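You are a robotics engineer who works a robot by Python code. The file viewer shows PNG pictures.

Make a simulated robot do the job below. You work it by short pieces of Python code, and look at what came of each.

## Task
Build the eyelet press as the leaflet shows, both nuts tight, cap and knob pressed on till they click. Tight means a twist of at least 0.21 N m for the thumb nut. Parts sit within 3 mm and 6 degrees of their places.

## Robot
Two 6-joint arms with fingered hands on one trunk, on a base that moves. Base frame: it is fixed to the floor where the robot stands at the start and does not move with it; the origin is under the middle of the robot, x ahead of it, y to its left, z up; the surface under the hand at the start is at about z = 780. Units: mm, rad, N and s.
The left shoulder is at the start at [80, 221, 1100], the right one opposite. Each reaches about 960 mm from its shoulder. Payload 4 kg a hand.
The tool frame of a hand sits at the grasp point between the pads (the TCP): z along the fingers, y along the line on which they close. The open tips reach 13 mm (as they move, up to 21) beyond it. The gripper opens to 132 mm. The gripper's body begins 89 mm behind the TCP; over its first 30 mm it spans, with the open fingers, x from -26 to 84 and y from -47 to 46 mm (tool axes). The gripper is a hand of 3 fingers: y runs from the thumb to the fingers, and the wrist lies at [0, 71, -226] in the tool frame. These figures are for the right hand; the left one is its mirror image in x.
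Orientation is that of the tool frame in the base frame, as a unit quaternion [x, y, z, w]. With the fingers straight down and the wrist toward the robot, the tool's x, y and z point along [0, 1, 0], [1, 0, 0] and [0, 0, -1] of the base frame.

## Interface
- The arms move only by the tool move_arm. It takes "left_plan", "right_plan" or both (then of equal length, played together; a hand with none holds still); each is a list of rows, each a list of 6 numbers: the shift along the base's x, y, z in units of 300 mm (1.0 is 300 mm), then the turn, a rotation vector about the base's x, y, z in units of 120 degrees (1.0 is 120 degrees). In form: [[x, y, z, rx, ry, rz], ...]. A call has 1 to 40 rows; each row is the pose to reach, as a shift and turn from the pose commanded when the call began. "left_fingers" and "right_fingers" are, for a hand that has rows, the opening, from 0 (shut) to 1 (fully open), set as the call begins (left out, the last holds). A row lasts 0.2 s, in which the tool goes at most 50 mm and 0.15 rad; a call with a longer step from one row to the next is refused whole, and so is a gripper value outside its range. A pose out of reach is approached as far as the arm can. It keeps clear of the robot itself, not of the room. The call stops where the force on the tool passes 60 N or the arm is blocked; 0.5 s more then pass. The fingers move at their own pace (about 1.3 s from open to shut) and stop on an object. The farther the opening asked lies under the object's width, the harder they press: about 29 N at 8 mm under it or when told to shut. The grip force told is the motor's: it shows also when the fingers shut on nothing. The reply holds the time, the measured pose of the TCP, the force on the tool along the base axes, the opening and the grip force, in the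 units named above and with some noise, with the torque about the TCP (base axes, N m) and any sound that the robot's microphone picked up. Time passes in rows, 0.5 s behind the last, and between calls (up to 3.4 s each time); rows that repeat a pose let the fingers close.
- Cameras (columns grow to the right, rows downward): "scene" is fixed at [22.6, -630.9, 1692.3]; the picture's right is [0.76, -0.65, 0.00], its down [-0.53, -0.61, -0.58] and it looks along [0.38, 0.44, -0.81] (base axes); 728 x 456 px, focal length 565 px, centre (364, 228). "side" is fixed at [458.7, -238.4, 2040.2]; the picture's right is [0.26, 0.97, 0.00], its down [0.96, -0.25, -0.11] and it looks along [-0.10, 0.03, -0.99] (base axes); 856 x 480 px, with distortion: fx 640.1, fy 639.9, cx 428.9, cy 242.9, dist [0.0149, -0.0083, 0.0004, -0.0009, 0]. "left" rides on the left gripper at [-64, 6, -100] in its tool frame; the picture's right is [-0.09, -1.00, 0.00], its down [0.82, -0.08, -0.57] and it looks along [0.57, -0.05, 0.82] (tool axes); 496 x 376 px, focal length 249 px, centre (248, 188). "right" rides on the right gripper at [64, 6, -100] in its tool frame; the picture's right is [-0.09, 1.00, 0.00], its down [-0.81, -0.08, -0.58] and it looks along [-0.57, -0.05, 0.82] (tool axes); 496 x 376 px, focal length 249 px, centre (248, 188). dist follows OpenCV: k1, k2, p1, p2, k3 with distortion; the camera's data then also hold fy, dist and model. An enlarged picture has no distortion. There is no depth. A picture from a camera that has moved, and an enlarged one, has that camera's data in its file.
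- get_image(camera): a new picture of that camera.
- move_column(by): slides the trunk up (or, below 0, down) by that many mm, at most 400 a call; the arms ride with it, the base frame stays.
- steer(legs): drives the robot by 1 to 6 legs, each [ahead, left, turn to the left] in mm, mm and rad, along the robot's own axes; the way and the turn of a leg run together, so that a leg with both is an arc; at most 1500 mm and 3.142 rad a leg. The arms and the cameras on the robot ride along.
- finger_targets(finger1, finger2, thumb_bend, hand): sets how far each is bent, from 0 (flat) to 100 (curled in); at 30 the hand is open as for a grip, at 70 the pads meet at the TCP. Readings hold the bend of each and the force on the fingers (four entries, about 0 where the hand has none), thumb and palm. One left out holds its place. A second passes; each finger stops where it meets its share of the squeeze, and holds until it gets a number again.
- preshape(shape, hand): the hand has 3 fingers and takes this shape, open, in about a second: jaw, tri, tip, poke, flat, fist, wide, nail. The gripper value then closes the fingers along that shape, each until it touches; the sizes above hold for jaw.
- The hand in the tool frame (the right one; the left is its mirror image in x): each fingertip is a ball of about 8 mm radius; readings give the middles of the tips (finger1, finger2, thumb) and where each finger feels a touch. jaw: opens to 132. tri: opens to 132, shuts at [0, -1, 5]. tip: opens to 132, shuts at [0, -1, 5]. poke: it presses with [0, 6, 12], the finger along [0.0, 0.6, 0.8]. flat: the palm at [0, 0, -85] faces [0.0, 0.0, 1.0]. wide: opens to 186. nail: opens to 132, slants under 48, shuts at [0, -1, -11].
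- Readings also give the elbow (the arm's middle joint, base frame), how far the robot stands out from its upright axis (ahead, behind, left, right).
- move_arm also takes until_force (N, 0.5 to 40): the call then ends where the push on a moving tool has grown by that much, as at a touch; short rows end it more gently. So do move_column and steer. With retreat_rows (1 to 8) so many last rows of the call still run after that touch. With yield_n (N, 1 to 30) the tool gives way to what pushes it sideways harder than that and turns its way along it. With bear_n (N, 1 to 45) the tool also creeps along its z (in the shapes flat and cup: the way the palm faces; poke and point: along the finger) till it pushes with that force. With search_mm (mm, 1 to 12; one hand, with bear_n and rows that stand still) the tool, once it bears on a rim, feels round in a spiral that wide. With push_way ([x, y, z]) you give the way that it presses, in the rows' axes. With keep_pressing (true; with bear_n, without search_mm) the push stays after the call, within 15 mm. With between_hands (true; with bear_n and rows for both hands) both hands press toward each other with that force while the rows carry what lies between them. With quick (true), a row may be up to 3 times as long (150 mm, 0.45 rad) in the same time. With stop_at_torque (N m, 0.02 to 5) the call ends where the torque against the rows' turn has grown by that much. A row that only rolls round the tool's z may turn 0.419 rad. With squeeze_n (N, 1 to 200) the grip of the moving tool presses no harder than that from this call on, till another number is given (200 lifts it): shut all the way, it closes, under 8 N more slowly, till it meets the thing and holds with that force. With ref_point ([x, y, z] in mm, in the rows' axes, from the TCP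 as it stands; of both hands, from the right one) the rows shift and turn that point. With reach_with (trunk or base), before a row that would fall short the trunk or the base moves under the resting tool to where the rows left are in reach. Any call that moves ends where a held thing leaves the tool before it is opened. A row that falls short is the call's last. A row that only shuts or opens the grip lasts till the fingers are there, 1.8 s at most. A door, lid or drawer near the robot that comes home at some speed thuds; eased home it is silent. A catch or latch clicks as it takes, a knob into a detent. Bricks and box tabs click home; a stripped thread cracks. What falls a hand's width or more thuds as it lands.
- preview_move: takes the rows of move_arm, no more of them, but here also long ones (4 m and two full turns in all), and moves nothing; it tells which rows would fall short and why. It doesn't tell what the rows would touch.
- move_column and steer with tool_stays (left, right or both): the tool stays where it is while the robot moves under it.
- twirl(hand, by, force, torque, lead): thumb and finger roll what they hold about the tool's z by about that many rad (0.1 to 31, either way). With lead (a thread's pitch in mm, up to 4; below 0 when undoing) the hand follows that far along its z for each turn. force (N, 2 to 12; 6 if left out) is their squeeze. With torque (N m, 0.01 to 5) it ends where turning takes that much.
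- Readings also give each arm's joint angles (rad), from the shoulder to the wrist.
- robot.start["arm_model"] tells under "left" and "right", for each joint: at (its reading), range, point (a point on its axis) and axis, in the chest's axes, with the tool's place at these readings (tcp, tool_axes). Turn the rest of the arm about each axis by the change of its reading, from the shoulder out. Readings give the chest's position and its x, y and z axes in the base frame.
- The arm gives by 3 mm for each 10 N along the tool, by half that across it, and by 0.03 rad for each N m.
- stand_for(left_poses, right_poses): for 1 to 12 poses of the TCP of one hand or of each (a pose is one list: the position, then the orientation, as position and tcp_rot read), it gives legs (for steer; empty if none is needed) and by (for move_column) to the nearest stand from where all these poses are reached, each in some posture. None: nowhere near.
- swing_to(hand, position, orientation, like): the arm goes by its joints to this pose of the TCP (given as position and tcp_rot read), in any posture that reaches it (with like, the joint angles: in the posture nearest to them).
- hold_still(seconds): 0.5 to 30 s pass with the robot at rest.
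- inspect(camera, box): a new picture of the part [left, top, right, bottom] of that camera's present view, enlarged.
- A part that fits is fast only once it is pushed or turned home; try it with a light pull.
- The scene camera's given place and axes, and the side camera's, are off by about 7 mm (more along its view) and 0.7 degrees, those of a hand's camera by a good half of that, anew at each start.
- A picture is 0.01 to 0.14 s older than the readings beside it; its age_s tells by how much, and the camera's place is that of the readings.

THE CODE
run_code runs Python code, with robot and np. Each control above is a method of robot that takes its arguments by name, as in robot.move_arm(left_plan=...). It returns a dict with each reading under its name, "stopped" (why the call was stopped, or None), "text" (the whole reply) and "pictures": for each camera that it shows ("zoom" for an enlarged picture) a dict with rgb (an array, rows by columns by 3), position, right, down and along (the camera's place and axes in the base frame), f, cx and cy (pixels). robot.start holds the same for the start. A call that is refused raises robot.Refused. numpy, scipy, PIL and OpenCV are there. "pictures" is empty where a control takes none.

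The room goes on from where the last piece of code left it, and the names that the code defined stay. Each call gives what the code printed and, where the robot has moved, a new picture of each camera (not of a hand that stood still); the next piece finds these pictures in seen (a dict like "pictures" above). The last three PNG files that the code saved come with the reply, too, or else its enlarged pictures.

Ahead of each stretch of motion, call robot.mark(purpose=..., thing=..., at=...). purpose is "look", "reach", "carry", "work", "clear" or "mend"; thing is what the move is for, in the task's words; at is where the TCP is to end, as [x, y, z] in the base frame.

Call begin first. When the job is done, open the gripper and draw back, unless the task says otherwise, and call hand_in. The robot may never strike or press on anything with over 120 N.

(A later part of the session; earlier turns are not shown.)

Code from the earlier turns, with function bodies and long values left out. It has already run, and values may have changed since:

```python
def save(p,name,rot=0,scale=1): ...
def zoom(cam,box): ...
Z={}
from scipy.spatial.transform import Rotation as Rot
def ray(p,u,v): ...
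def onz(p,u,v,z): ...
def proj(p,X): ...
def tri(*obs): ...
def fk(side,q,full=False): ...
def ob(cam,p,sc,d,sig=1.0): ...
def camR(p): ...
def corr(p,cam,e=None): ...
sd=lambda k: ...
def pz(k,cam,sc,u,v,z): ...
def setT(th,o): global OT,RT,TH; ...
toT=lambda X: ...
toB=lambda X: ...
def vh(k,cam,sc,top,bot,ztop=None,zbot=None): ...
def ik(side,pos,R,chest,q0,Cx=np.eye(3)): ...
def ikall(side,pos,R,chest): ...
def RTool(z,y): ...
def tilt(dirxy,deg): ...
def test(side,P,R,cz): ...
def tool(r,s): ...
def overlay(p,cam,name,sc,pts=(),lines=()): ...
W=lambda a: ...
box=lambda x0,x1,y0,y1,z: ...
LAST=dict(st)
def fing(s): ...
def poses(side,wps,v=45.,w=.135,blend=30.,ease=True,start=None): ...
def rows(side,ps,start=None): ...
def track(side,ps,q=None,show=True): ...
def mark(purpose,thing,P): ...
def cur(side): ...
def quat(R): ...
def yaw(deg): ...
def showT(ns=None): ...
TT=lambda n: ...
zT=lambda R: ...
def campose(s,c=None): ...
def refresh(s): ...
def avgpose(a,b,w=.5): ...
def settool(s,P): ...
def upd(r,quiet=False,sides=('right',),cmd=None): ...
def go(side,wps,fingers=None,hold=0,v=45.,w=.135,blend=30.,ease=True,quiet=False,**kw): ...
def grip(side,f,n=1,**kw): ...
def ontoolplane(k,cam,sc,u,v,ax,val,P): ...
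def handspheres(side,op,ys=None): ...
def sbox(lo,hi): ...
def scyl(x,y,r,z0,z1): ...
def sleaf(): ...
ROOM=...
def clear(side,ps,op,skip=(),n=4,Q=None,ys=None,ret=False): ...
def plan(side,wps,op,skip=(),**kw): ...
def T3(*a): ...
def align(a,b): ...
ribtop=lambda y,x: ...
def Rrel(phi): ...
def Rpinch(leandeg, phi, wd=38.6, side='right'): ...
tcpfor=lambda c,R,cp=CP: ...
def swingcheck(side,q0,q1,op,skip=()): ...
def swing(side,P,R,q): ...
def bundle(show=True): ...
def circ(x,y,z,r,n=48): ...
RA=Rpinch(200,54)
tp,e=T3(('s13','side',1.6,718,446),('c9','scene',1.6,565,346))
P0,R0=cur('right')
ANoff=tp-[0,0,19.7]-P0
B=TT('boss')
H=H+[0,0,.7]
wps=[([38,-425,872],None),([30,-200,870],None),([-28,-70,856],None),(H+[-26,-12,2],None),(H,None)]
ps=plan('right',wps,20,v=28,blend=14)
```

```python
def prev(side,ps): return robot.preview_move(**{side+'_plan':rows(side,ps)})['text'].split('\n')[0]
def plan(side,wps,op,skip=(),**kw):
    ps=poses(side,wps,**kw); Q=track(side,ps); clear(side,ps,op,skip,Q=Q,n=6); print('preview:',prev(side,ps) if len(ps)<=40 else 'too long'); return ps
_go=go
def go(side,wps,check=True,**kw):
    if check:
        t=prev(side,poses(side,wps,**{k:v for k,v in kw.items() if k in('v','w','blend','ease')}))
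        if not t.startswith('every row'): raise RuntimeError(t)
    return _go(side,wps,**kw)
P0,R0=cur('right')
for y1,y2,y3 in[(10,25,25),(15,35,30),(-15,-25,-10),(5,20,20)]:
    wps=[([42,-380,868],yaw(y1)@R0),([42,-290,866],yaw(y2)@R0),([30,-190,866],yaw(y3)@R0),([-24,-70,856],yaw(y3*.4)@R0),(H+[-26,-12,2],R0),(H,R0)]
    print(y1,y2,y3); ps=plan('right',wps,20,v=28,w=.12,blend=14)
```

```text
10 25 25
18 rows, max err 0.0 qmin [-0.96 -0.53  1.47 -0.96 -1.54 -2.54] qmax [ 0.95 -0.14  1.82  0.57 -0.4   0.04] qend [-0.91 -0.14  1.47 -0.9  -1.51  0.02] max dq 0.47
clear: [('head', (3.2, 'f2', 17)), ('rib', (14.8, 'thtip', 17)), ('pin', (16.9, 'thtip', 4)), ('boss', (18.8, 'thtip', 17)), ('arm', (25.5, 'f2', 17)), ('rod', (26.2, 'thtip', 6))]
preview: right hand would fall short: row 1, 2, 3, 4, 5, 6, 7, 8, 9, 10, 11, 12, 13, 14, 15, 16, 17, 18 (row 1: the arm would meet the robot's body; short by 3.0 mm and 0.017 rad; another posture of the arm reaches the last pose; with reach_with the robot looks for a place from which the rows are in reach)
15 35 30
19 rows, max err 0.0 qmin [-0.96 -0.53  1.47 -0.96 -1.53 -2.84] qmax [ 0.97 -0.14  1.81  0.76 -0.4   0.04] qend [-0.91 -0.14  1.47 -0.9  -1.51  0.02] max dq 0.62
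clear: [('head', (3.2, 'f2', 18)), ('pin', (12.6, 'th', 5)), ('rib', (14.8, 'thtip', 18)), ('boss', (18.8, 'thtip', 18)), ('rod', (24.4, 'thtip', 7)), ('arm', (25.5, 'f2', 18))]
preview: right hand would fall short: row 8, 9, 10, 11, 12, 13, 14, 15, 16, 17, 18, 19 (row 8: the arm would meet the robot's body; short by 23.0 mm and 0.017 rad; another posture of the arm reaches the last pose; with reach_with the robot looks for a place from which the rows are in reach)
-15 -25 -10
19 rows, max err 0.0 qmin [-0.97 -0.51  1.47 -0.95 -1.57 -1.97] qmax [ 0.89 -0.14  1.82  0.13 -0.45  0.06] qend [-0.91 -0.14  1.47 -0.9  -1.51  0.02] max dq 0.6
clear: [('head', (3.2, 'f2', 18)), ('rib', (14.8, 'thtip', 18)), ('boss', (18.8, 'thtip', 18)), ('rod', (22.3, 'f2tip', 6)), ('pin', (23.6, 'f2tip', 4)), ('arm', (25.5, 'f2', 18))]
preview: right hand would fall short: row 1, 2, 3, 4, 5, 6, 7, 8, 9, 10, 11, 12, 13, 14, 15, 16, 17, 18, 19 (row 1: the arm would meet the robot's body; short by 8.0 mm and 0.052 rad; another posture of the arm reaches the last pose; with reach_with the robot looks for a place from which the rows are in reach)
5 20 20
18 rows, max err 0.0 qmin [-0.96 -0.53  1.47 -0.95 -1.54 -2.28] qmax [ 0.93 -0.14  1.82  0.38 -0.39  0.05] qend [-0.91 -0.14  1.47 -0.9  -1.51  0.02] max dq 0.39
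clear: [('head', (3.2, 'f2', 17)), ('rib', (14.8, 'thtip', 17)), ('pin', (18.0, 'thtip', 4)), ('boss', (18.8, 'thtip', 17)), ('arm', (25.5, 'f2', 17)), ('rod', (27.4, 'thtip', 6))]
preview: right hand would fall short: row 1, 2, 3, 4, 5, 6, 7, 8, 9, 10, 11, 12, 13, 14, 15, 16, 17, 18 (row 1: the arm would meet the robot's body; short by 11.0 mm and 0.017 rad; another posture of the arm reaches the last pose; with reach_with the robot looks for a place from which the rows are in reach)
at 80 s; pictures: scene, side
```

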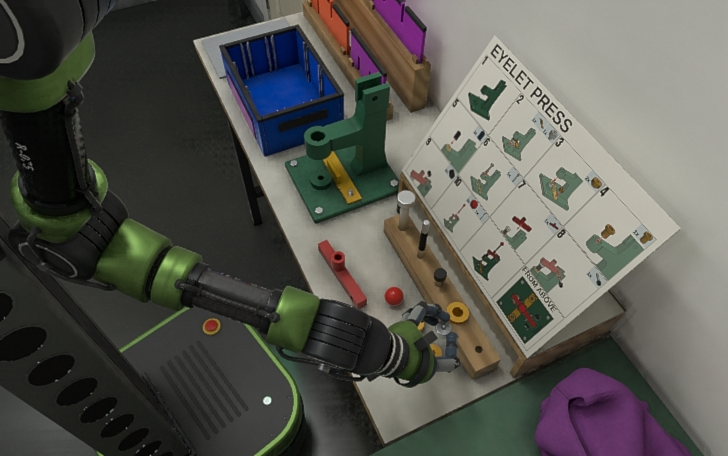

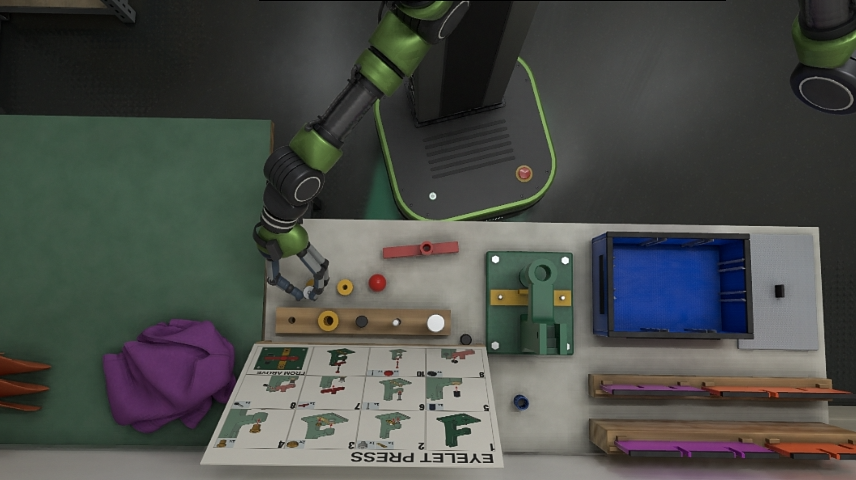

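```python
print(fk('right',LAST['right_joint angles'],True)[2][3])
import itertools
ok=[]
for y1,y2,y3,zz in[(18,45,50,866),(18,45,45,858),(20,55,55,866),(18,40,45,852),(20,50,60,858)]:
    wps=[([44,-385,zz+2],yaw(y1)@R0),([40,-290,zz],yaw(y2)@R0),([26,-190,zz],yaw(y3)@R0),([-18,-70,854],yaw(y3*.5)@R0),(H+[-24,-12,2],yaw(5)@R0),(H,R0)]
    print(y1,y2,y3,zz); ps=plan('right',wps,20,v=28,w=.12,blend=14); Q=track('right',ps,show=False)
    print([fk('right',q,True)[2][3][:2].round().tolist() for q in Q[:13]])
```

```text
[   8.08 -119.5  -355.93]
18 45 50 866
20 rows, max err 0.0134 qmin [-0.93 -0.51  1.47 -0.96 -1.51 -3.  ] qmax [ 1.   -0.14  1.79  0.84 -0.39  0.02] qend [-0.91 -0.14  1.47 -0.9  -1.51  0.02] max dq 0.8
clear: [('head', (3.2, 'f2', 19)), ('pin', (8.5, 'th', 6)), ('rib', (14.8, 'thtip', 19)), ('rod', (18.3, 'th', 9)), ('boss', (18.8, 'thtip', 19)), ('levboss', (22.3, 'cam', 12))]
preview: right hand would fall short: row 7, 12, 13, 14, 15, 16, 17, 18, 19, 20 (row 7: joint 6 at its end (1 is at the shoulder); short by 8.0 mm and 0.052 rad; another posture of the arm reaches the last pose; with reach_with the robot looks for a place from which the rows are in reach)
[[11.0, -123.0], [17.0, -129.0], [23.0, -137.0], [25.0, -143.0], [24.0, -148.0], [24.0, -155.0], [23.0, -162.0], [13.0, -162.0], [-0.0, -162.0], [-13.0, -166.0], [-29.0, -173.0], [-55.0, -189.0], [-71.0, -222.0]]
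18 45 45 858
20 rows, max err 0.0225 qmin [-0.93 -0.51  1.47 -0.96 -1.51 -3.  ] qmax [ 1.   -0.14  1.78  0.85 -0.39  0.02] qend [-0.91 -0.14  1.47 -0.9  -1.51  0.02] max dq 0.8
clear: [('head', (3.2, 'f2', 19)), ('pin', (7.8, 'th', 6)), ('rib', (14.8, 'thtip', 19)), ('boss', (18.8, 'thtip', 19)), ('bush', (20.2, 'thtip', 3)), ('rod', (20.8, 'th', 8))]
preview: right hand would fall short: row 7, 11, 12, 13, 14, 15, 16, 17, 18, 19, 20 (row 7: joint 6 at its end (1 is at the shoulder); short by 12.0 mm and 0.07 rad; another posture of the arm reaches the last pose; with reach_with the robot looks for a place from which the rows are in reach)
[[11.0, -123.0], [17.0, -130.0], [24.0, -139.0], [26.0, -145.0], [25.0, -149.0], [25.0, -156.0], [24.0, -163.0], [14.0, -162.0], [-2.0, -160.0], [-18.0, -164.0], [-34.0, -172.0], [-58.0, -190.0], [-72.0, -222.0]]
20 55 55 866
22 rows, max err 0.0914 qmin [-0.93 -0.5   1.47 -0.95 -1.51 -3.  ] qmax [ 1.01 -0.14  1.79  0.83 -0.4   0.02] qend [-0.91 -0.14  1.47 -0.9  -1.51  0.02] max dq 0.85
clear: [('head', (3.2, 'f2', 21)), ('pin', (6.7, 'th', 7)), ('rod', (14.3, 'th', 10)), ('rib', (14.8, 'thtip', 21)), ('boss', (18.8, 'thtip', 21)), ('levboss', (20.4, 'cam', 14))]
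preview: right hand would fall short: row 7, 8, 9, 10, 11, 14, 15, 16, 17, 18, 19, 20, 21, 22 (row 7: joint 6 at its end (1 is at the shoulder); short by 18.0 mm and 0.122 rad; another posture of the arm reaches the last pose; with reach_with the robot looks for a place from which the rows are in reach)
[[11.0, -123.0], [18.0, -129.0], [25.0, -138.0], [30.0, -146.0], [32.0, -153.0], [34.0, -161.0], [36.0, -169.0], [38.0, -178.0], [36.0, -181.0], [23.0, -175.0], [10.0, -173.0], [-4.0, -174.0], [-30.0, -178.0]]
18 40 45 852
20 rows, max err 0.0 qmin [-0.93 -0.51  1.47 -0.96 -1.51 -2.99] qmax [ 1.   -0.14  1.78  0.85 -0.38  0.02] qend [-0.91 -0.14  1.47 -0.9  -1.51  0.02] max dq 0.81
clear: [('head', (3.2, 'f2', 19)), ('pin', (9.7, 'th', 6)), ('rib', (14.8, 'thtip', 19)), ('bush', (15.8, 'thtip', 3)), ('levboss', (18.5, 'cam', 12)), ('boss', (18.8, 'thtip', 19))]
preview: right hand would fall short: row 11, 12, 13, 14, 15, 16, 17, 18, 19, 20 (row 11: the arm would meet the robot's body; short by 17.0 mm and 0.0 rad; another posture of the arm reaches the last pose; with reach_with the robot looks for a place from which the rows are in reach)
[[11.0, -123.0], [18.0, -130.0], [25.0, -139.0], [26.0, -145.0], [22.0, -148.0], [19.0, -152.0], [15.0, -157.0], [3.0, -157.0], [-10.0, -160.0], [-22.0, -166.0], [-37.0, -176.0], [-60.0, -195.0], [-71.0, -229.0]]
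20 50 60 858
22 rows, max err 0.0674 qmin [-0.93 -0.5   1.47 -0.95 -1.51 -3.  ] qmax [ 1.01 -0.14  1.78  0.84 -0.41  0.02] qend [-0.91 -0.14  1.47 -0.9  -1.51  0.02] max dq 0.92
clear: [('head', (3.2, 'f2', 21)), ('pin', (4.8, 'th', 7)), ('rod', (9.6, 'th', 10)), ('rib', (14.8, 'thtip', 21)), ('levboss', (18.7, 'cam', 13)), ('boss', (18.8, 'thtip', 21))]
preview: right hand would fall short: row 7, 8, 9, 10, 11, 13, 14, 15, 16, 17, 18, 19 (row 7: joint 6 at its end (1 is at the shoulder); short by 21.0 mm and 0.122 rad; another posture of the arm reaches the last pose; with reach_with the robot looks for a place from which the rows are in reach)
[[11.0, -123.0], [18.0, -130.0], [26.0, -139.0], [31.0, -147.0], [31.0, -153.0], [32.0, -159.0], [32.0, -167.0], [32.0, -174.0], [25.0, -174.0], [17.0, -175.0], [11.0, -178.0], [-1.0, -180.0], [-32.0, -183.0]]
at 80 s; pictures: scene, side
```

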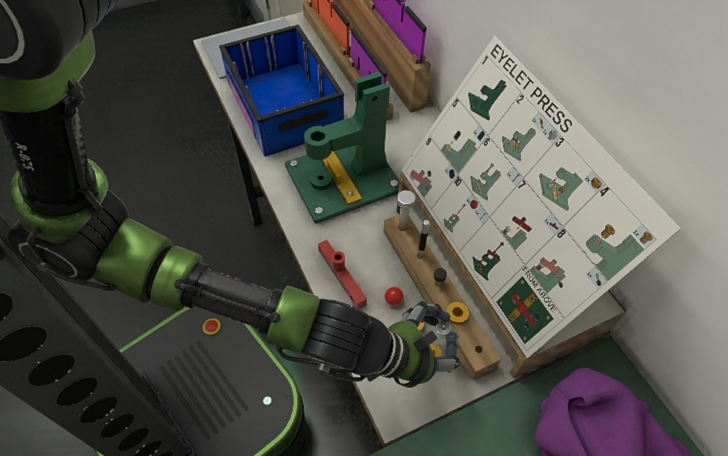

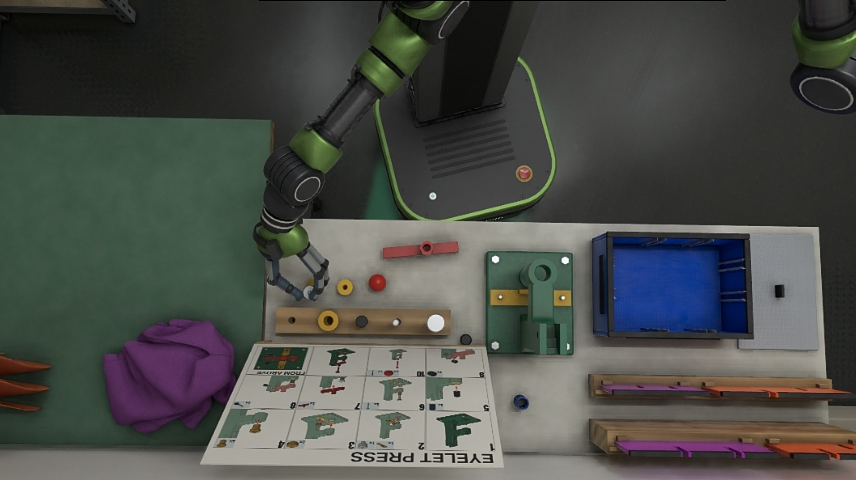

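```python
for y2,y3,x4,y4 in[(38,45,24,30),(38,40,28,20),(38,50,26,40),(38,35,30,5)]:
    wps=[([44,-385,860],yaw(18)@R0),([45,-290,856],yaw(y2)@R0),([38,-190,856],yaw(y3)@R0),([x4,-95,855],yaw(y4)@R0),(H+[-14,-30,3],yaw(6)@R0),(H+[-12,-8,1],R0),(H,R0)]
    print(y2,y3,x4,y4); ps=plan('right',wps,20,v=26,w=.11,blend=10)
    if prev('right',ps).startswith('every row') and clear('right',ps,20,ret=True)[0][1][0]>1.5:
        r=go('right',wps,v=26,w=.11,blend=10,hold=1); fing('right')
        Z['r13']=zoom('right',[150,50,350,202]); Z['r13']['grp']='r13'; save(Z['r13'],'a.png',0,2.8)
        Z['c9']=zoom('scene',[265,130,385,220]); save(Z['c9'],'b.png',0,1.8); break
```

```text
38 45 24 30
21 rows, max err 0.0 qmin [-0.93 -0.45  1.47 -0.95 -1.52 -2.93] qmax [ 1.   -0.14  1.78  0.82 -0.39  0.03] qend [-0.91 -0.14  1.47 -0.9  -1.51  0.02] max dq 0.6
clear: [('head', (3.2, 'f2', 20)), ('pin', (5.9, 'th', 6)), ('levboss', (9.8, 'cam', 13)), ('rod', (12.6, 'th', 9)), ('rib', (14.8, 'thtip', 20)), ('ram', (18.3, 'th', 11))]
preview: right hand would fall short: row 12, 13, 14, 15, 16, 17, 18, 19, 20, 21 (row 12: the arm would meet the robot's body; short by 17.0 mm and 0.035 rad; another posture of the arm reaches the last pose; with reach_with the robot looks for a place from which the rows are in reach)
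38 40 28 20
20 rows, max err 0.0 qmin [-0.93 -0.46  1.47 -0.95 -1.52 -2.93] qmax [ 1.   -0.14  1.78  0.82 -0.39  0.03] qend [-0.91 -0.14  1.47 -0.9  -1.51  0.02] max dq 0.73
clear: [('head', (3.2, 'f2', 19)), ('pin', (5.8, 'th', 6)), ('levboss', (11.1, 'cam', 12)), ('rod', (14.7, 'th', 9)), ('rib', (14.8, 'thtip', 19)), ('boss', (18.8, 'thtip', 19))]
preview: right hand would fall short: row 11, 12, 13, 14, 15, 16, 17, 18, 19, 20 (row 11: the arm would meet the robot's body; short by 16.0 mm and 0.0 rad; another posture of the arm reaches the last pose; with reach_with the robot looks for a place from which the rows are in reach)
38 50 26 40
23 rows, max err 0.0 qmin [-0.93 -0.43  1.47 -0.95 -1.52 -2.93] qmax [ 1.   -0.14  1.78  0.82 -0.4   0.03] qend [-0.91 -0.14  1.47 -0.9  -1.51  0.02] max dq 0.52
clear: [('head', (3.2, 'f2', 22)), ('pin', (6.9, 'th', 6)), ('rod', (7.7, 'th', 10)), ('levboss', (9.5, 'cam', 14)), ('rib', (14.8, 'thtip', 22)), ('ram', (15.3, 'th', 11))]
preview: every row is in reach
t 84.0 stopped: stopped in row 20 (right hand): the held thing left the tool; the commanded pose is now the measured one
right T [  7.11 -66.02 844.14] z [0.54, 0.597, -0.593] y [-0.568, 0.778, 0.267] F [ 0.56 -0.16  0.  ] M [0.   0.06 0.08] open 18.0 grip 0.1 q [-0.51 -0.41  1.7  -0.91 -0.82 -0.48]
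  > right joints allow a turn about the tool's z of: [4.712, -1.222]
  > stopped in row 20 (right hand): the held thing left the tool; the commanded pose is now the measured one
right bend [65.0, 65.0, 65.0] ff [0.0, 0.0, 0.0, 0.1, 0.0, 0.1] tips [[12.0, 15.6, 5.4], [-11.4, 16.5, 5.6], [-0.1, -18.4, 3.8]]
at 84 s; pictures: scene, right, side, a.png, b.png
```

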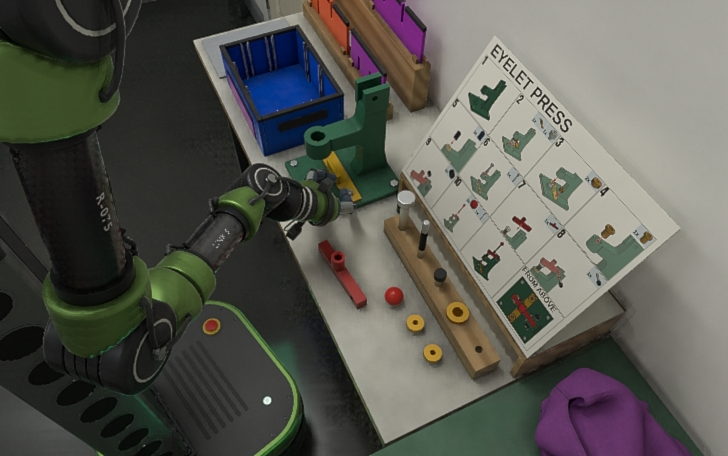

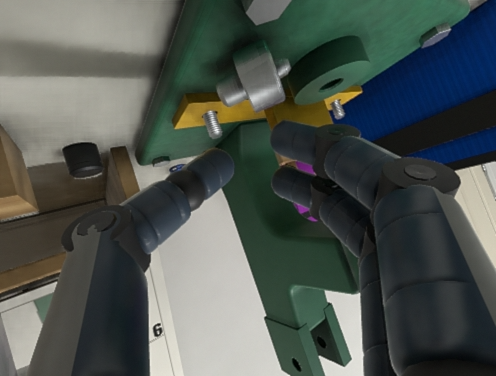

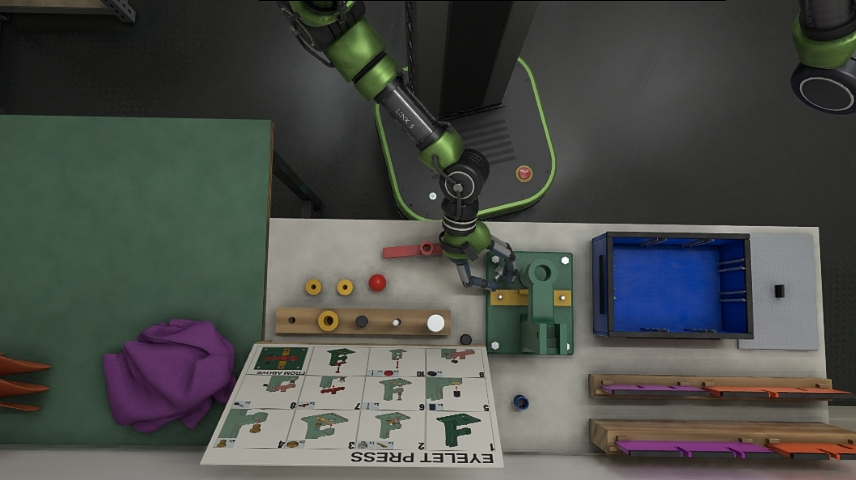

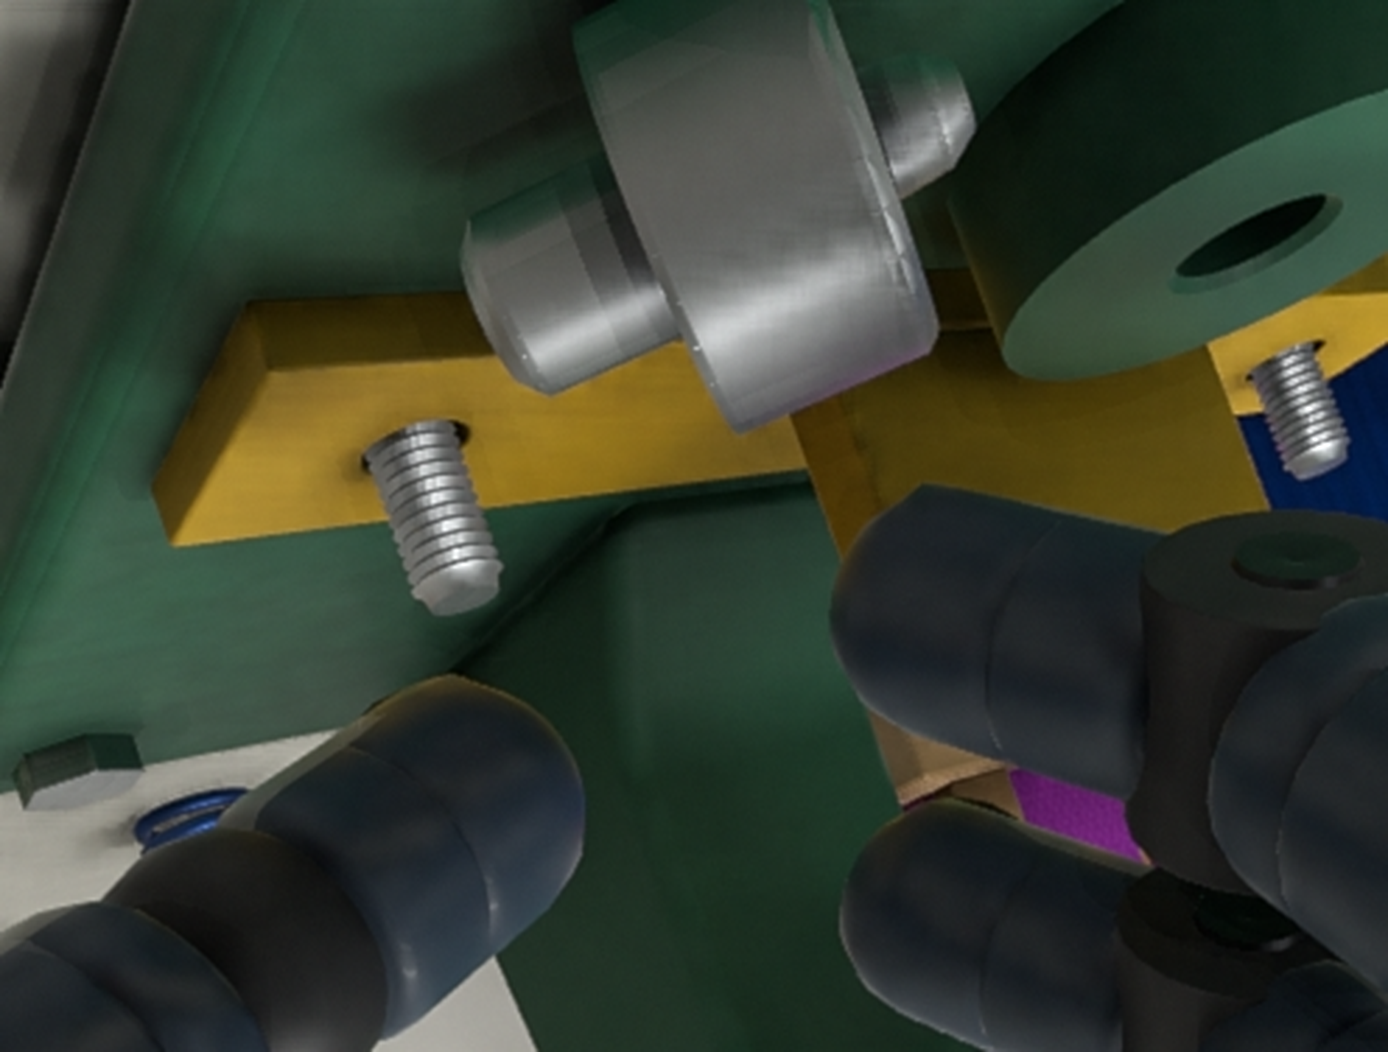

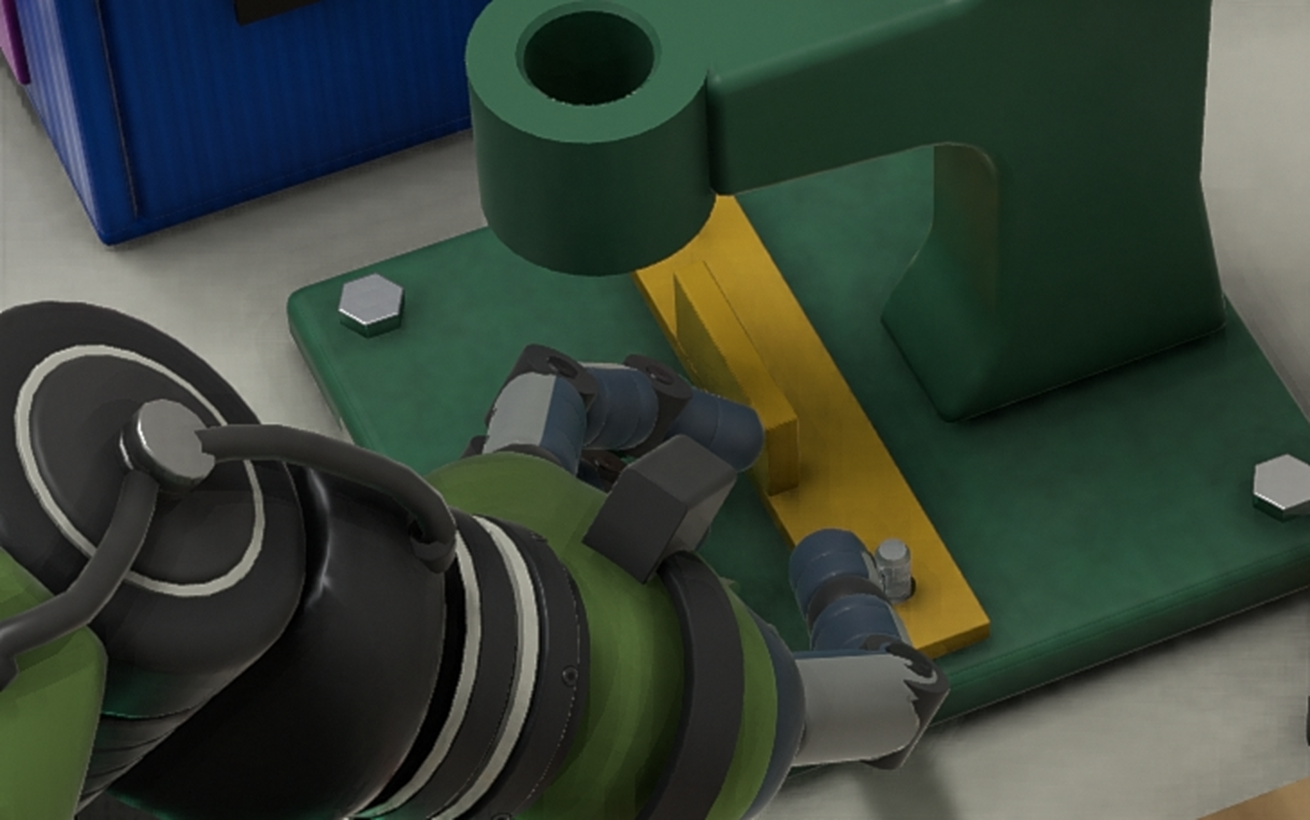

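```python
Z['r13']=zoom('right',[130,0,400,200]); save(Z['r13'],'a.png',0,2.8)
Z['s14']=zoom('side',[440,225,560,315]); save(Z['s14'],'b.png',0,1.8)
print(campose('right')[0],toT(campose('right')[0]))
```

```text
[436.84 -85.86 844.38] [  6.99 -65.36 844.38]
at 84 s; pictures: a.png, b.png
```

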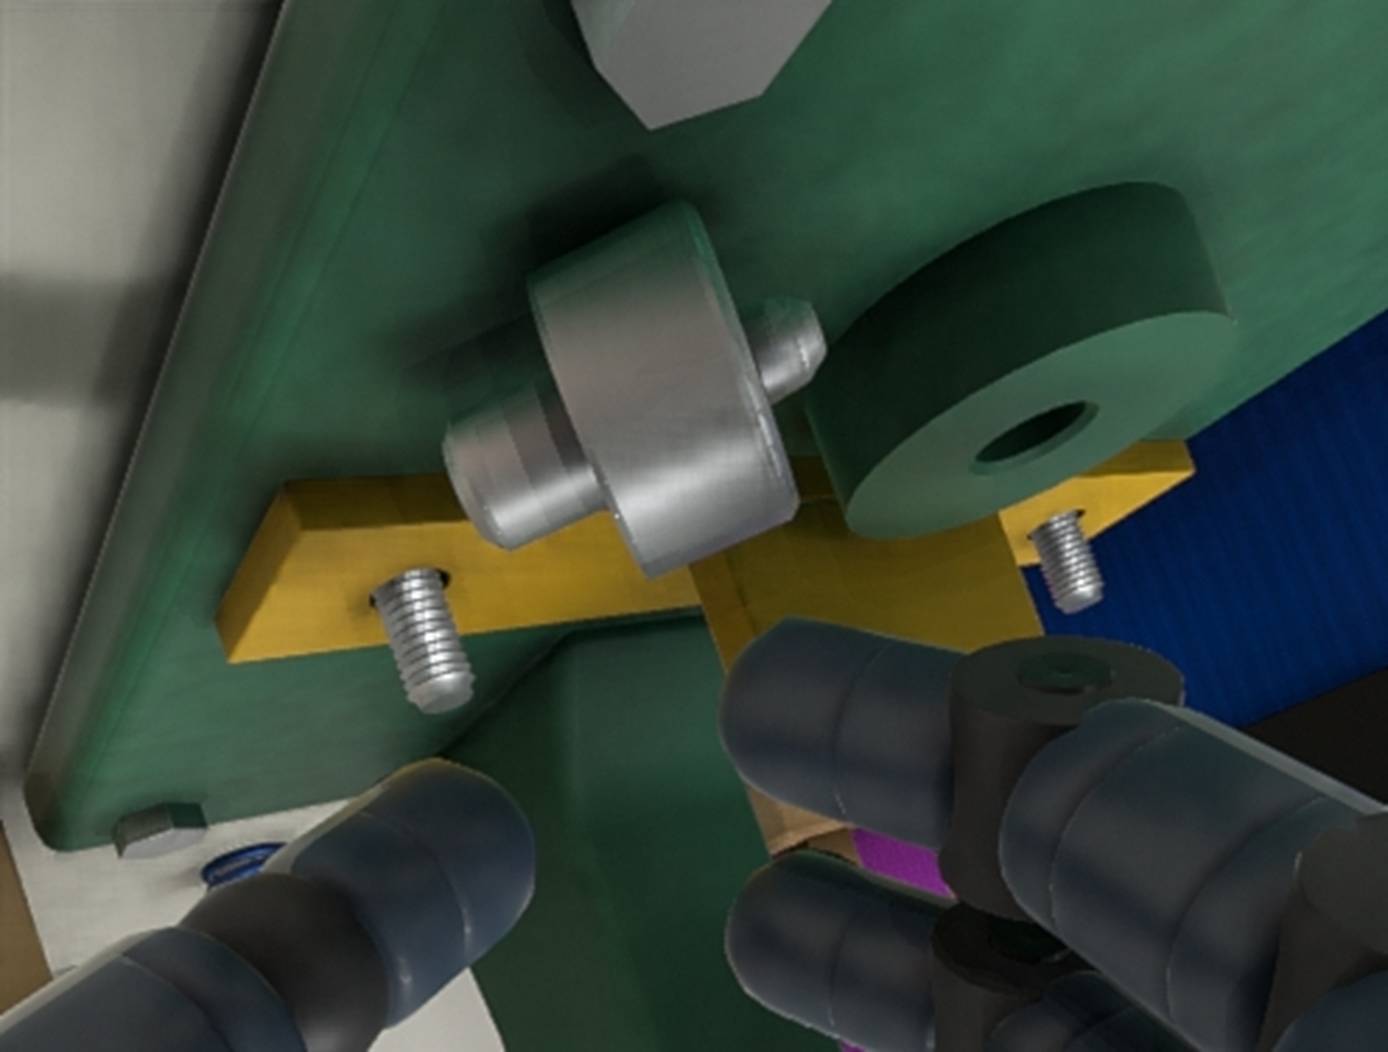

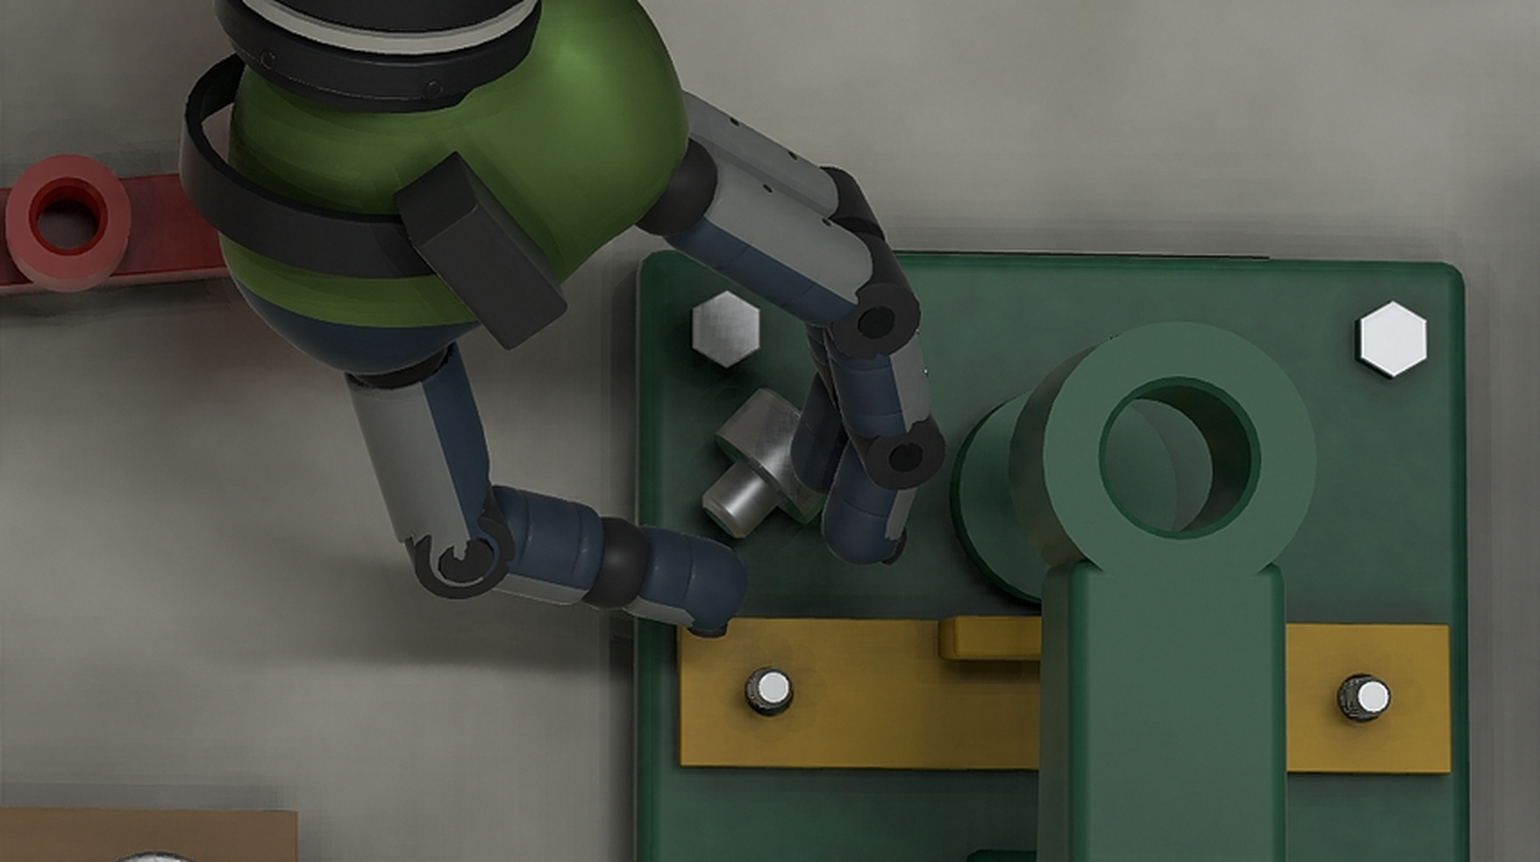

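```python
se,e=T3(('s14','side',1.8,720,518),('r13','right',2.8,470,495)); print('stem end',se,e)
c1=toT(pz('s14','side',1.8,715,438,809.25)); c2=toT(pz('s14','side',1.8,806,524,809.25)); c3=toT(pz('s14','side',1.8,762,388,809.25)); print(c1,c2,c3,np.linalg.norm(c1-c2))
d=(c2-c1)/np.linalg.norm(c2-c1); a=np.array([-d[1],d[0],0]); print(a,(c3-c1))
print(toT(pz('r13','right',2.8,818,337,809.25)),toT(pz('r13','right',2.8,470,495,809.25)))
ac=(c1+c2)/2+6.6*a
def ring(c,ax,r,n=40):
    ax=np.array(ax,float); e1=np.cross(ax,[0.01,0.02,1]); e1/=np.linalg.norm(e1); e2=np.cross(ax,e1); t=np.linspace(0,2*np.pi,n)[:,None]; return toB(c+r*(np.cos(t)*e1+np.sin(t)*e2))
L=[ring(ac-6.6*a,a,12.75),ring(ac+6.6*a,a,12.75),ring(ac-19.5*a,a,5.5),ring(ac+13*a,a,2)]
overlay(Z['r13'],'right','a.png',2.4,lines=L); overlay(Z['s14'],'side','b.png',1.8,lines=L); print(ac)
_hs=handspheres
def handspheres(side,op,ys=None):
    P,r,nm=_hs(side,op,ys); m=1 if side=='right' else -1; X=[]
    for i,(x,sg) in enumerate([(12,1),(-12,1),(0,-1)]):
        y=op/2+8 if ys is None else ys[i]
        for dx in(-4,4): X.append([m*(x+dx),sg*(y+2),14.2])
    return np.vstack([P,X]),np.r_[r,[1.5]*6],nm+['nail']*6
ROOM['bolt']=scyl(-33.3,-68.7,8,790,801.7); ROOM['bolt2']=scyl(-33.3,68,8,790,801.7)
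```

```text
stem end [  5.59 -70.22 809.63] [0.38 0.38]
[-10.32 -71.65 809.25] [  6.63 -53.17 809.25] [-20.61 -62.25 809.25] 25.07412866442435
[-0.74  0.68  0.  ] [-10.28   9.4    0.  ]
[-16.59 -46.3  809.25] [  6.17 -69.37 809.25]
[ -6.71 -57.95 809.25]
at 84 s; pictures: a.png, b.png
```

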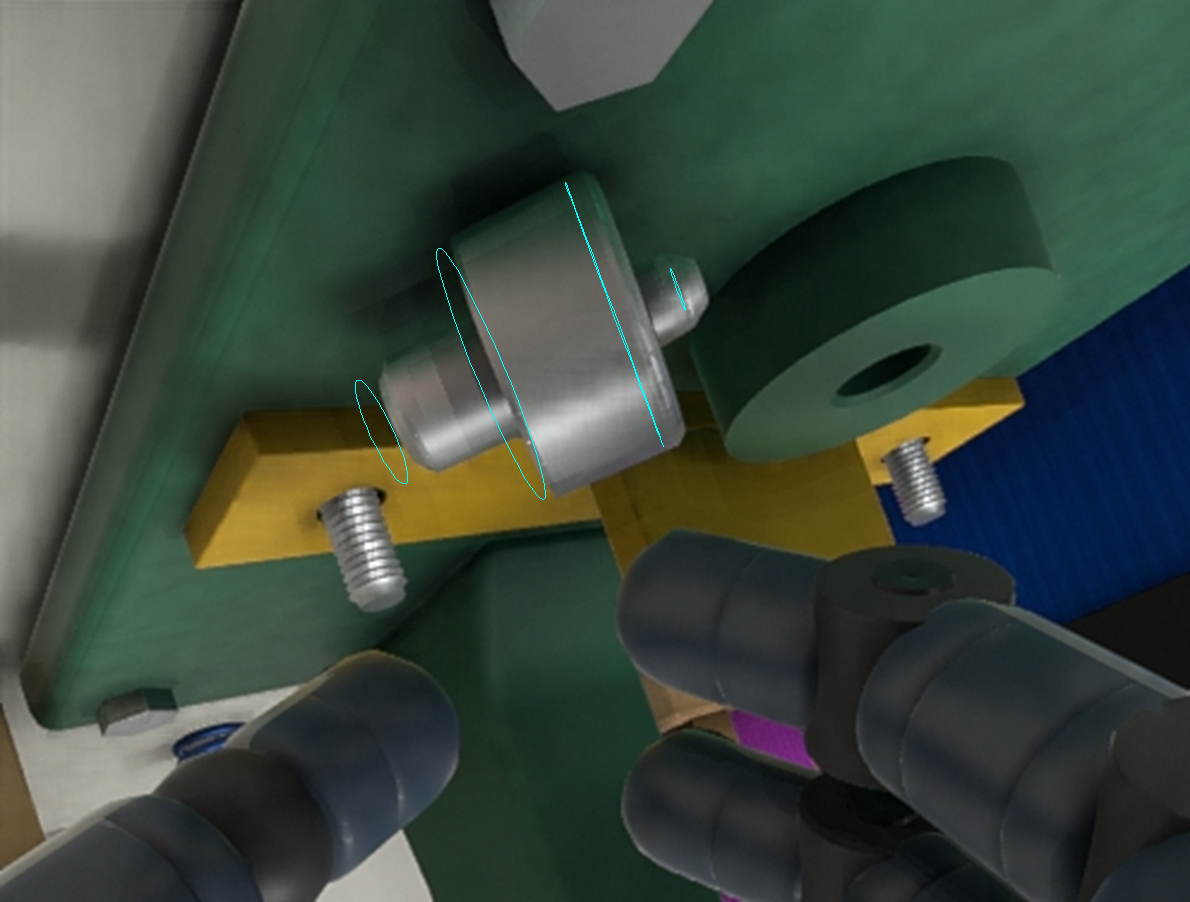

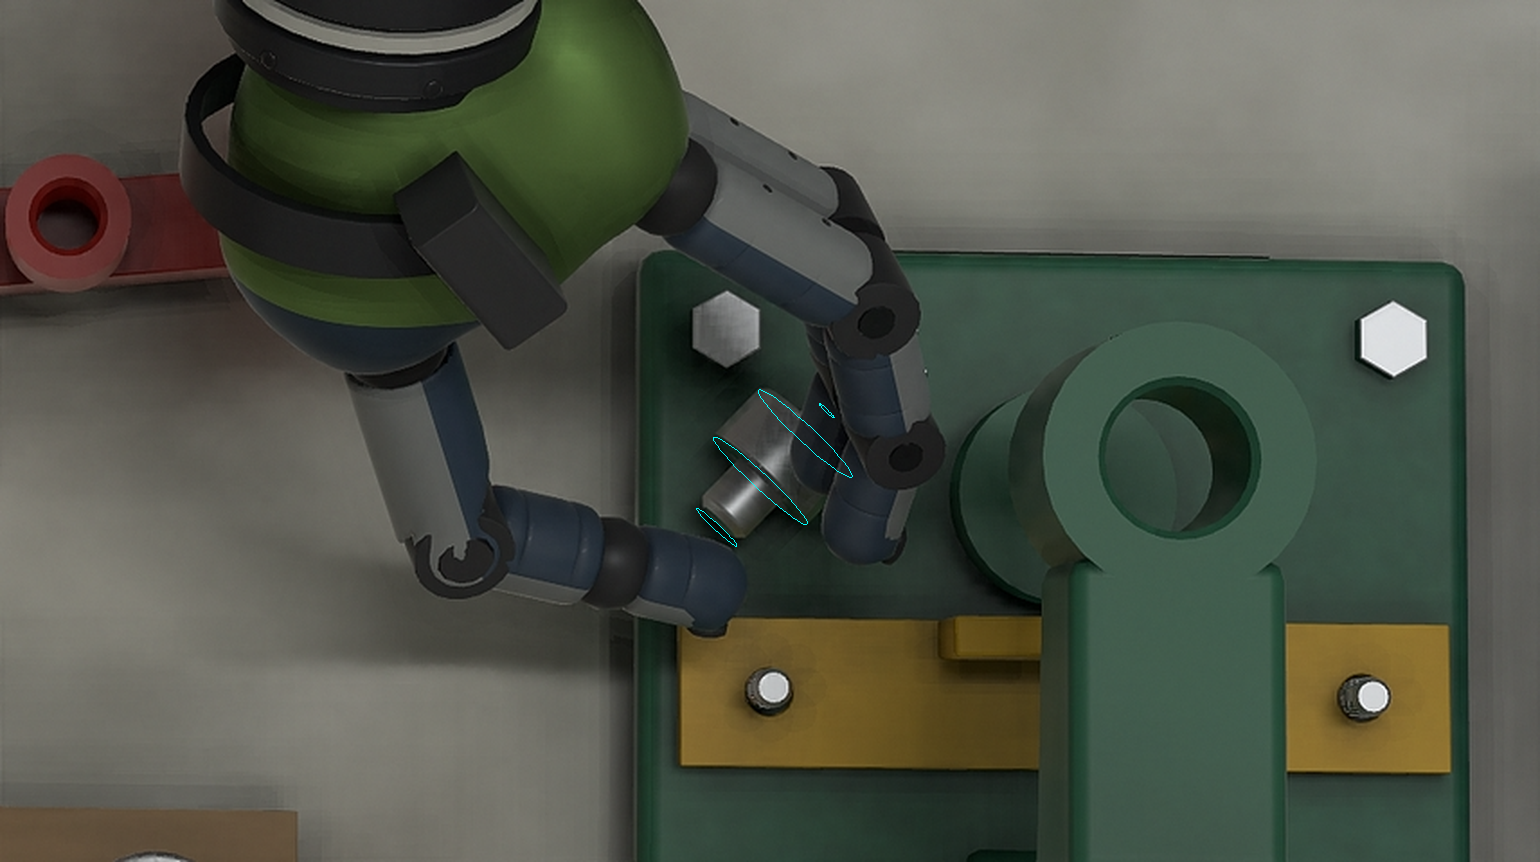

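```python
ac=np.array([-7.2,-57.5,809.25]); av=a/np.linalg.norm(a); ch=np.array(LAST['chest position'])
def Rp2(side,leandeg,phi):
    # pinch of thumb and finger2; camera toward the lean direction when the tool is vertical
    m=1 if side=='right' else -1
    d=np.array([np.cos(np.radians(leandeg)),np.sin(np.radians(leandeg)),0]); z=np.array(tilt(-d[:2],phi)); uw=m*np.cross([0,0,-1.],d)
    ut=np.array([-12.*m,37.5,1.0]); ut/=np.linalg.norm(ut); zt=np.array([0,0,1.]); zt-=ut*(ut@zt); zt/=np.linalg.norm(zt)
    return RT@np.array([uw,z,np.cross(uw,z)]).T@np.array([ut,zt,np.cross(ut,zt)])
rotT=lambda ax,deg:Rot.from_rotvec(RT@np.array(ax,float)/np.linalg.norm(ax)*np.radians(deg)).as_matrix()
ang=np.degrees(np.arctan2(av[1],av[0]))
for side in('right','left'):
  m=1 if side=='right' else -1; cp=np.array([-6*m,0,4.6])
  for phi,roll,up in[(0,-6,1),(3,-6,1),(6,-4,1.5),(4,-9,2.2),(8,0,1.5),(8,-6,2)]:
    R=rotT(av,roll)@Rp2(side,ang,phi); G=tcpfor(ac+[0,0,up],R,cp); print(side,phi,roll,up,zT(R)); clear(side,[(toB(G),R),(toB(G+[0,0,20]),R)],31,n=5)
  R=rotT(av,-6)@Rp2(side,ang,3); test(side,tcpfor(ac,R,cp),R,ch[2])
  up=align(RT@av,np.array([0,0,1.]))@R; zz=zT(up); z0=np.degrees(np.arctan2(zz[1],zz[0])); print('z after',zz)
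  for az in(-30,0,30,60):
    Rf=yaw(az-z0)@up; print('az',az); G=tcpfor([0,0,820.5],Rf,cp); clear(side,[(toB(G),Rf),(toB(G+[0,0,14]),Rf)],28,n=4); test(side,G,Rf,ch[2])
```

```text
right 0 -6 1 [ 0.09  0.1  -0.99]
clear: [('head', (-12.4, 'f1', 1)), ('arm', (-1.7, 'f2', 1)), ('plate', (-0.8, 'nail', 0)), ('bolt', (-0.7, 'thtip', 0)), ('boss', (1.3, 'f1tip', 0))]
right 3 -6 1 [ 0.13  0.06 -0.99]
clear: [('head', (-13.0, 'f1', 1)), ('arm', (-1.7, 'f2', 1)), ('plate', (-0.9, 'nail', 0)), ('bolt', (-0.6, 'thtip', 0)), ('boss', (0.3, 'f1tip', 0))]
right 6 -4 1.5 [ 0.14 -0.   -0.99]
clear: [('head', (-12.6, 'f1', 1)), ('arm', (-1.5, 'f2', 1)), ('boss', (-1.1, 'f1tip', 0)), ('plate', (0.5, 'nail', 0)), ('bolt', (0.5, 'thtip', 0))]
right 4 -9 2.2 [ 0.17  0.09 -0.98]
clear: [('head', (-9.6, 'f1', 1)), ('plate', (-1.0, 'nail', 0)), ('bolt', (-0.6, 'thtip', 0)), ('arm', (0.1, 'f2', 1)), ('boss', (1.3, 'f1tip', 0))]
right 8 0 1.5 [ 0.12 -0.08 -0.99]
clear: [('head', (-18.6, 'palm', 0)), ('arm', (-3.3, 'f2', 1)), ('boss', (-2.8, 'f1tip', 0)), ('plate', (-0.3, 'nail', 0)), ('bolt', (1.9, 'nail', 0))]
right 8 -6 2 [ 0.19  0.   -0.98]
clear: [('head', (-12.7, 'f1', 1)), ('boss', (-0.8, 'f1tip', 0)), ('arm', (-0.1, 'f2', 1)), ('plate', (0.0, 'nail', 0)), ('bolt', (0.3, 'thtip', 0))]
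    1489.0 [-0.51  0.08  1.38 -0.29 -1.99 -0.37] elbow [-251. -241. 1119.] wrist [ -12.   -5. 1044.]
    1489.0 [-0.51  0.08  1.38  2.85  1.99  2.77] elbow [-251. -241. 1119.] wrist [ -12.   -5. 1044.]
z after [-0.64  0.77 -0.05]
az -30
clear: [('boss', (0.5, 'thtip', 0)), ('rib', (2.1, 'nail', 0)), ('bolt2', (2.1, 'th', 0)), ('plate', (5.8, 'th', 0))]
az 0
clear: [('boss', (0.5, 'thtip', 0)), ('plate', (5.8, 'th', 0)), ('bolt2', (10.2, 'th', 0)), ('table', (10.4, 'blk', 0))]
    1489.0 [-0.99 -0.1   0.95 -2.15 -0.69 -2.48] elbow [-300. -288. 1112.] wrist [-228.  -66.  860.]
    1489.0 [-1.   -0.1   0.95  0.99  0.69  0.66] elbow [-300. -288. 1112.] wrist [-229.  -65.  860.]
az 30
clear: [('boss', (0.5, 'thtip', 0)), ('rib', (2.3, 'nail', 0)), ('table', (7.0, 'blk', 0)), ('plate', (8.1, 'th', 0))]
    1489.0 [-0.45 -0.24  1.08 -0.85  0.64  1.98] elbow [-338. -323. 1116.] wrist [-165. -171.  860.]
    1489.0 [-0.45 -0.24  1.08  2.29 -0.64 -1.16] elbow [-338. -323. 1116.] wrist [-165. -171.  860.]
az 60
clear: [('levboss', (-27.1, 'wrist', 0)), ('rib', (-5.0, 'f2tip', 0)), ('lever', (-4.4, 'wrist', 0)), ('boss', (0.5, 'thtip', 0))]
    1489.0 [ 0.03 -0.06  0.91 -1.7   1.36  2.24] elbow [-284. -286. 1113.] wrist [ -58. -231.  860.]
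    1489.0 [ 0.03 -0.06  0.91  1.44 -1.36 -0.9 ] elbow [-284. -286. 1113.] wrist [ -58. -231.  860.]
left 0 -6 1 [ 0.05  0.06 -1.  ]
clear: [('bolt', (-3.4, 'nail', 0)), ('head', (-2.8, 'palm', 0)), ('plate', (0.5, 'nail', 0)), ('rib', (0.7, 'th', 0)), ('arm', (4.1, 'th', 1))]
left 3 -6 1 [ 0.09  0.02 -1.  ]
clear: [('head', (-6.7, 'palm', 0)), ('bolt', (-3.0, 'nail', 0)), ('plate', (-0.2, 'nail', 0)), ('rib', (0.6, 'th', 0)), ('arm', (2.3, 'th', 1))]
left 6 -4 1.5 [ 0.11 -0.04 -0.99]
clear: [('head', (-13.7, 'palm', 0)), ('bolt', (-2.6, 'nail', 0)), ('arm', (-1.5, 'th', 1)), ('plate', (-0.6, 'nail', 0)), ('rib', (-0.3, 'th', 0))]
left 4 -9 2.2 [ 0.14  0.05 -0.99]
clear: [('head', (-2.8, 'palm', 0)), ('bolt', (-2.6, 'nail', 0)), ('plate', (-0.3, 'nail', 0)), ('arm', (2.7, 'th', 1)), ('rib', (3.2, 'th', 0))]
left 8 0 1.5 [ 0.09 -0.11 -0.99]
clear: [('head', (-22.6, 'palm', 0)), ('arm', (-6.8, 'palm', 0)), ('rib', (-2.4, 'th', 0)), ('bolt', (-2.1, 'nail', 0)), ('plate', (-0.3, 'nail', 0))]
left 8 -6 2 [ 0.16 -0.04 -0.99]
clear: [('head', (-12.2, 'palm', 0)), ('bolt', (-2.2, 'nail', 0)), ('plate', (-1.6, 'nail', 0)), ('arm', (-1.3, 'th', 1)), ('rib', (1.2, 'th', 0))]
    1489.0 [-0.88  0.07  1.36 -0.77 -1.14 -1.77] elbow [-365.   99. 1118.] wrist [ -93.  -92. 1032.]
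    1489.0 [-0.88  0.07  1.36  2.37  1.14  1.37] elbow [-365.   99. 1118.] wrist [ -93.  -92. 1032.]
z after [-0.68  0.73 -0.05]
az -30
clear: [('boss', (0.5, 'thtip', 0)), ('rib', (2.3, 'nail', 0)), ('table', (7.0, 'blk', 0)), ('plate', (8.1, 'th', 0))]
    1489.0 [-0.13 -0.04  0.89 -1.6   1.24  2.25] elbow [-396.  139. 1113.] wrist [-165.  171.  860.]
    1489.0 [-0.13 -0.04  0.89  1.54 -1.24 -0.89] elbow [-396.  139. 1113.] wrist [-165.  171.  860.]
az 0
clear: [('boss', (0.5, 'thtip', 0)), ('plate', (5.8, 'th', 0)), ('table', (10.4, 'blk', 0)), ('bolt', (10.7, 'th', 0))]
    1489.0 [-0.63 -0.18  1.03 -0.62  0.56  1.83] elbow [-446.  147. 1114.] wrist [-228.   65.  860.]
    1489.0 [-0.63 -0.18  1.03  2.53 -0.56 -1.31] elbow [-446.  147. 1114.] wrist [-228.   65.  860.]
az 30
clear: [('boss', (0.5, 'thtip', 0)), ('rib', (2.1, 'nail', 0)), ('bolt', (2.1, 'th', 0)), ('plate', (5.8, 'th', 0))]
    1489.0 [-1.08  0.    0.85 -2.09 -0.74 -2.51] elbow [-391.  109. 1115.] wrist [-231.  -58.  860.]
    1489.0 [-1.08  0.    0.85  1.05  0.74  0.63] elbow [-391.  109. 1115.] wrist [-231.  -58.  860.]
az 60
clear: [('rib', (-5.5, 'thtip', 0)), ('lever', (0.1, 'wrist', 0)), ('boss', (0.5, 'thtip', 0)), ('fence', (3.9, 'th', 0))]
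at 84 s; pictures: none, as the robot has not moved
```

```python
mark('mend','anvil',ac)
r=upd(robot.finger_targets(finger1=59,finger2=100,thumb_bend=59,hand='right'),False,('right',),{'right':tool(LAST,'right')}); fing('right')
Z['s15']=zoom('side',[430,215,550,305]); save(Z['s15'],'a.png',0,1.6)
Z['c9']=zoom('scene',[265,140,385,230]); save(Z['c9'],'b.png',0,1.8)
```

```text
t 85.5 stopped: None
right T [  7.9  -67.68 846.06] z [0.533, 0.605, -0.592] y [-0.582, 0.77, 0.263] F [ 0.15 -0.17 -0.5 ] M [0.   0.   0.02] open 40.2 grip 0.0 q [-0.49 -0.42  1.7  -0.91 -0.79 -0.5 ]
  > right_mean force: [-0.08, -0.2, -0.09]
right bend [59.0, 93.0, 59.0] ff [0.0, 0.1, 0.0, 0.1, 0.0, 0.0] tips [[12.0, 26.0, 5.7], [-12.2, -22.1, -29.3], [-0.1, -28.1, 4.4]]
at 85 s; pictures: scene, right, side, a.png, b.png
```

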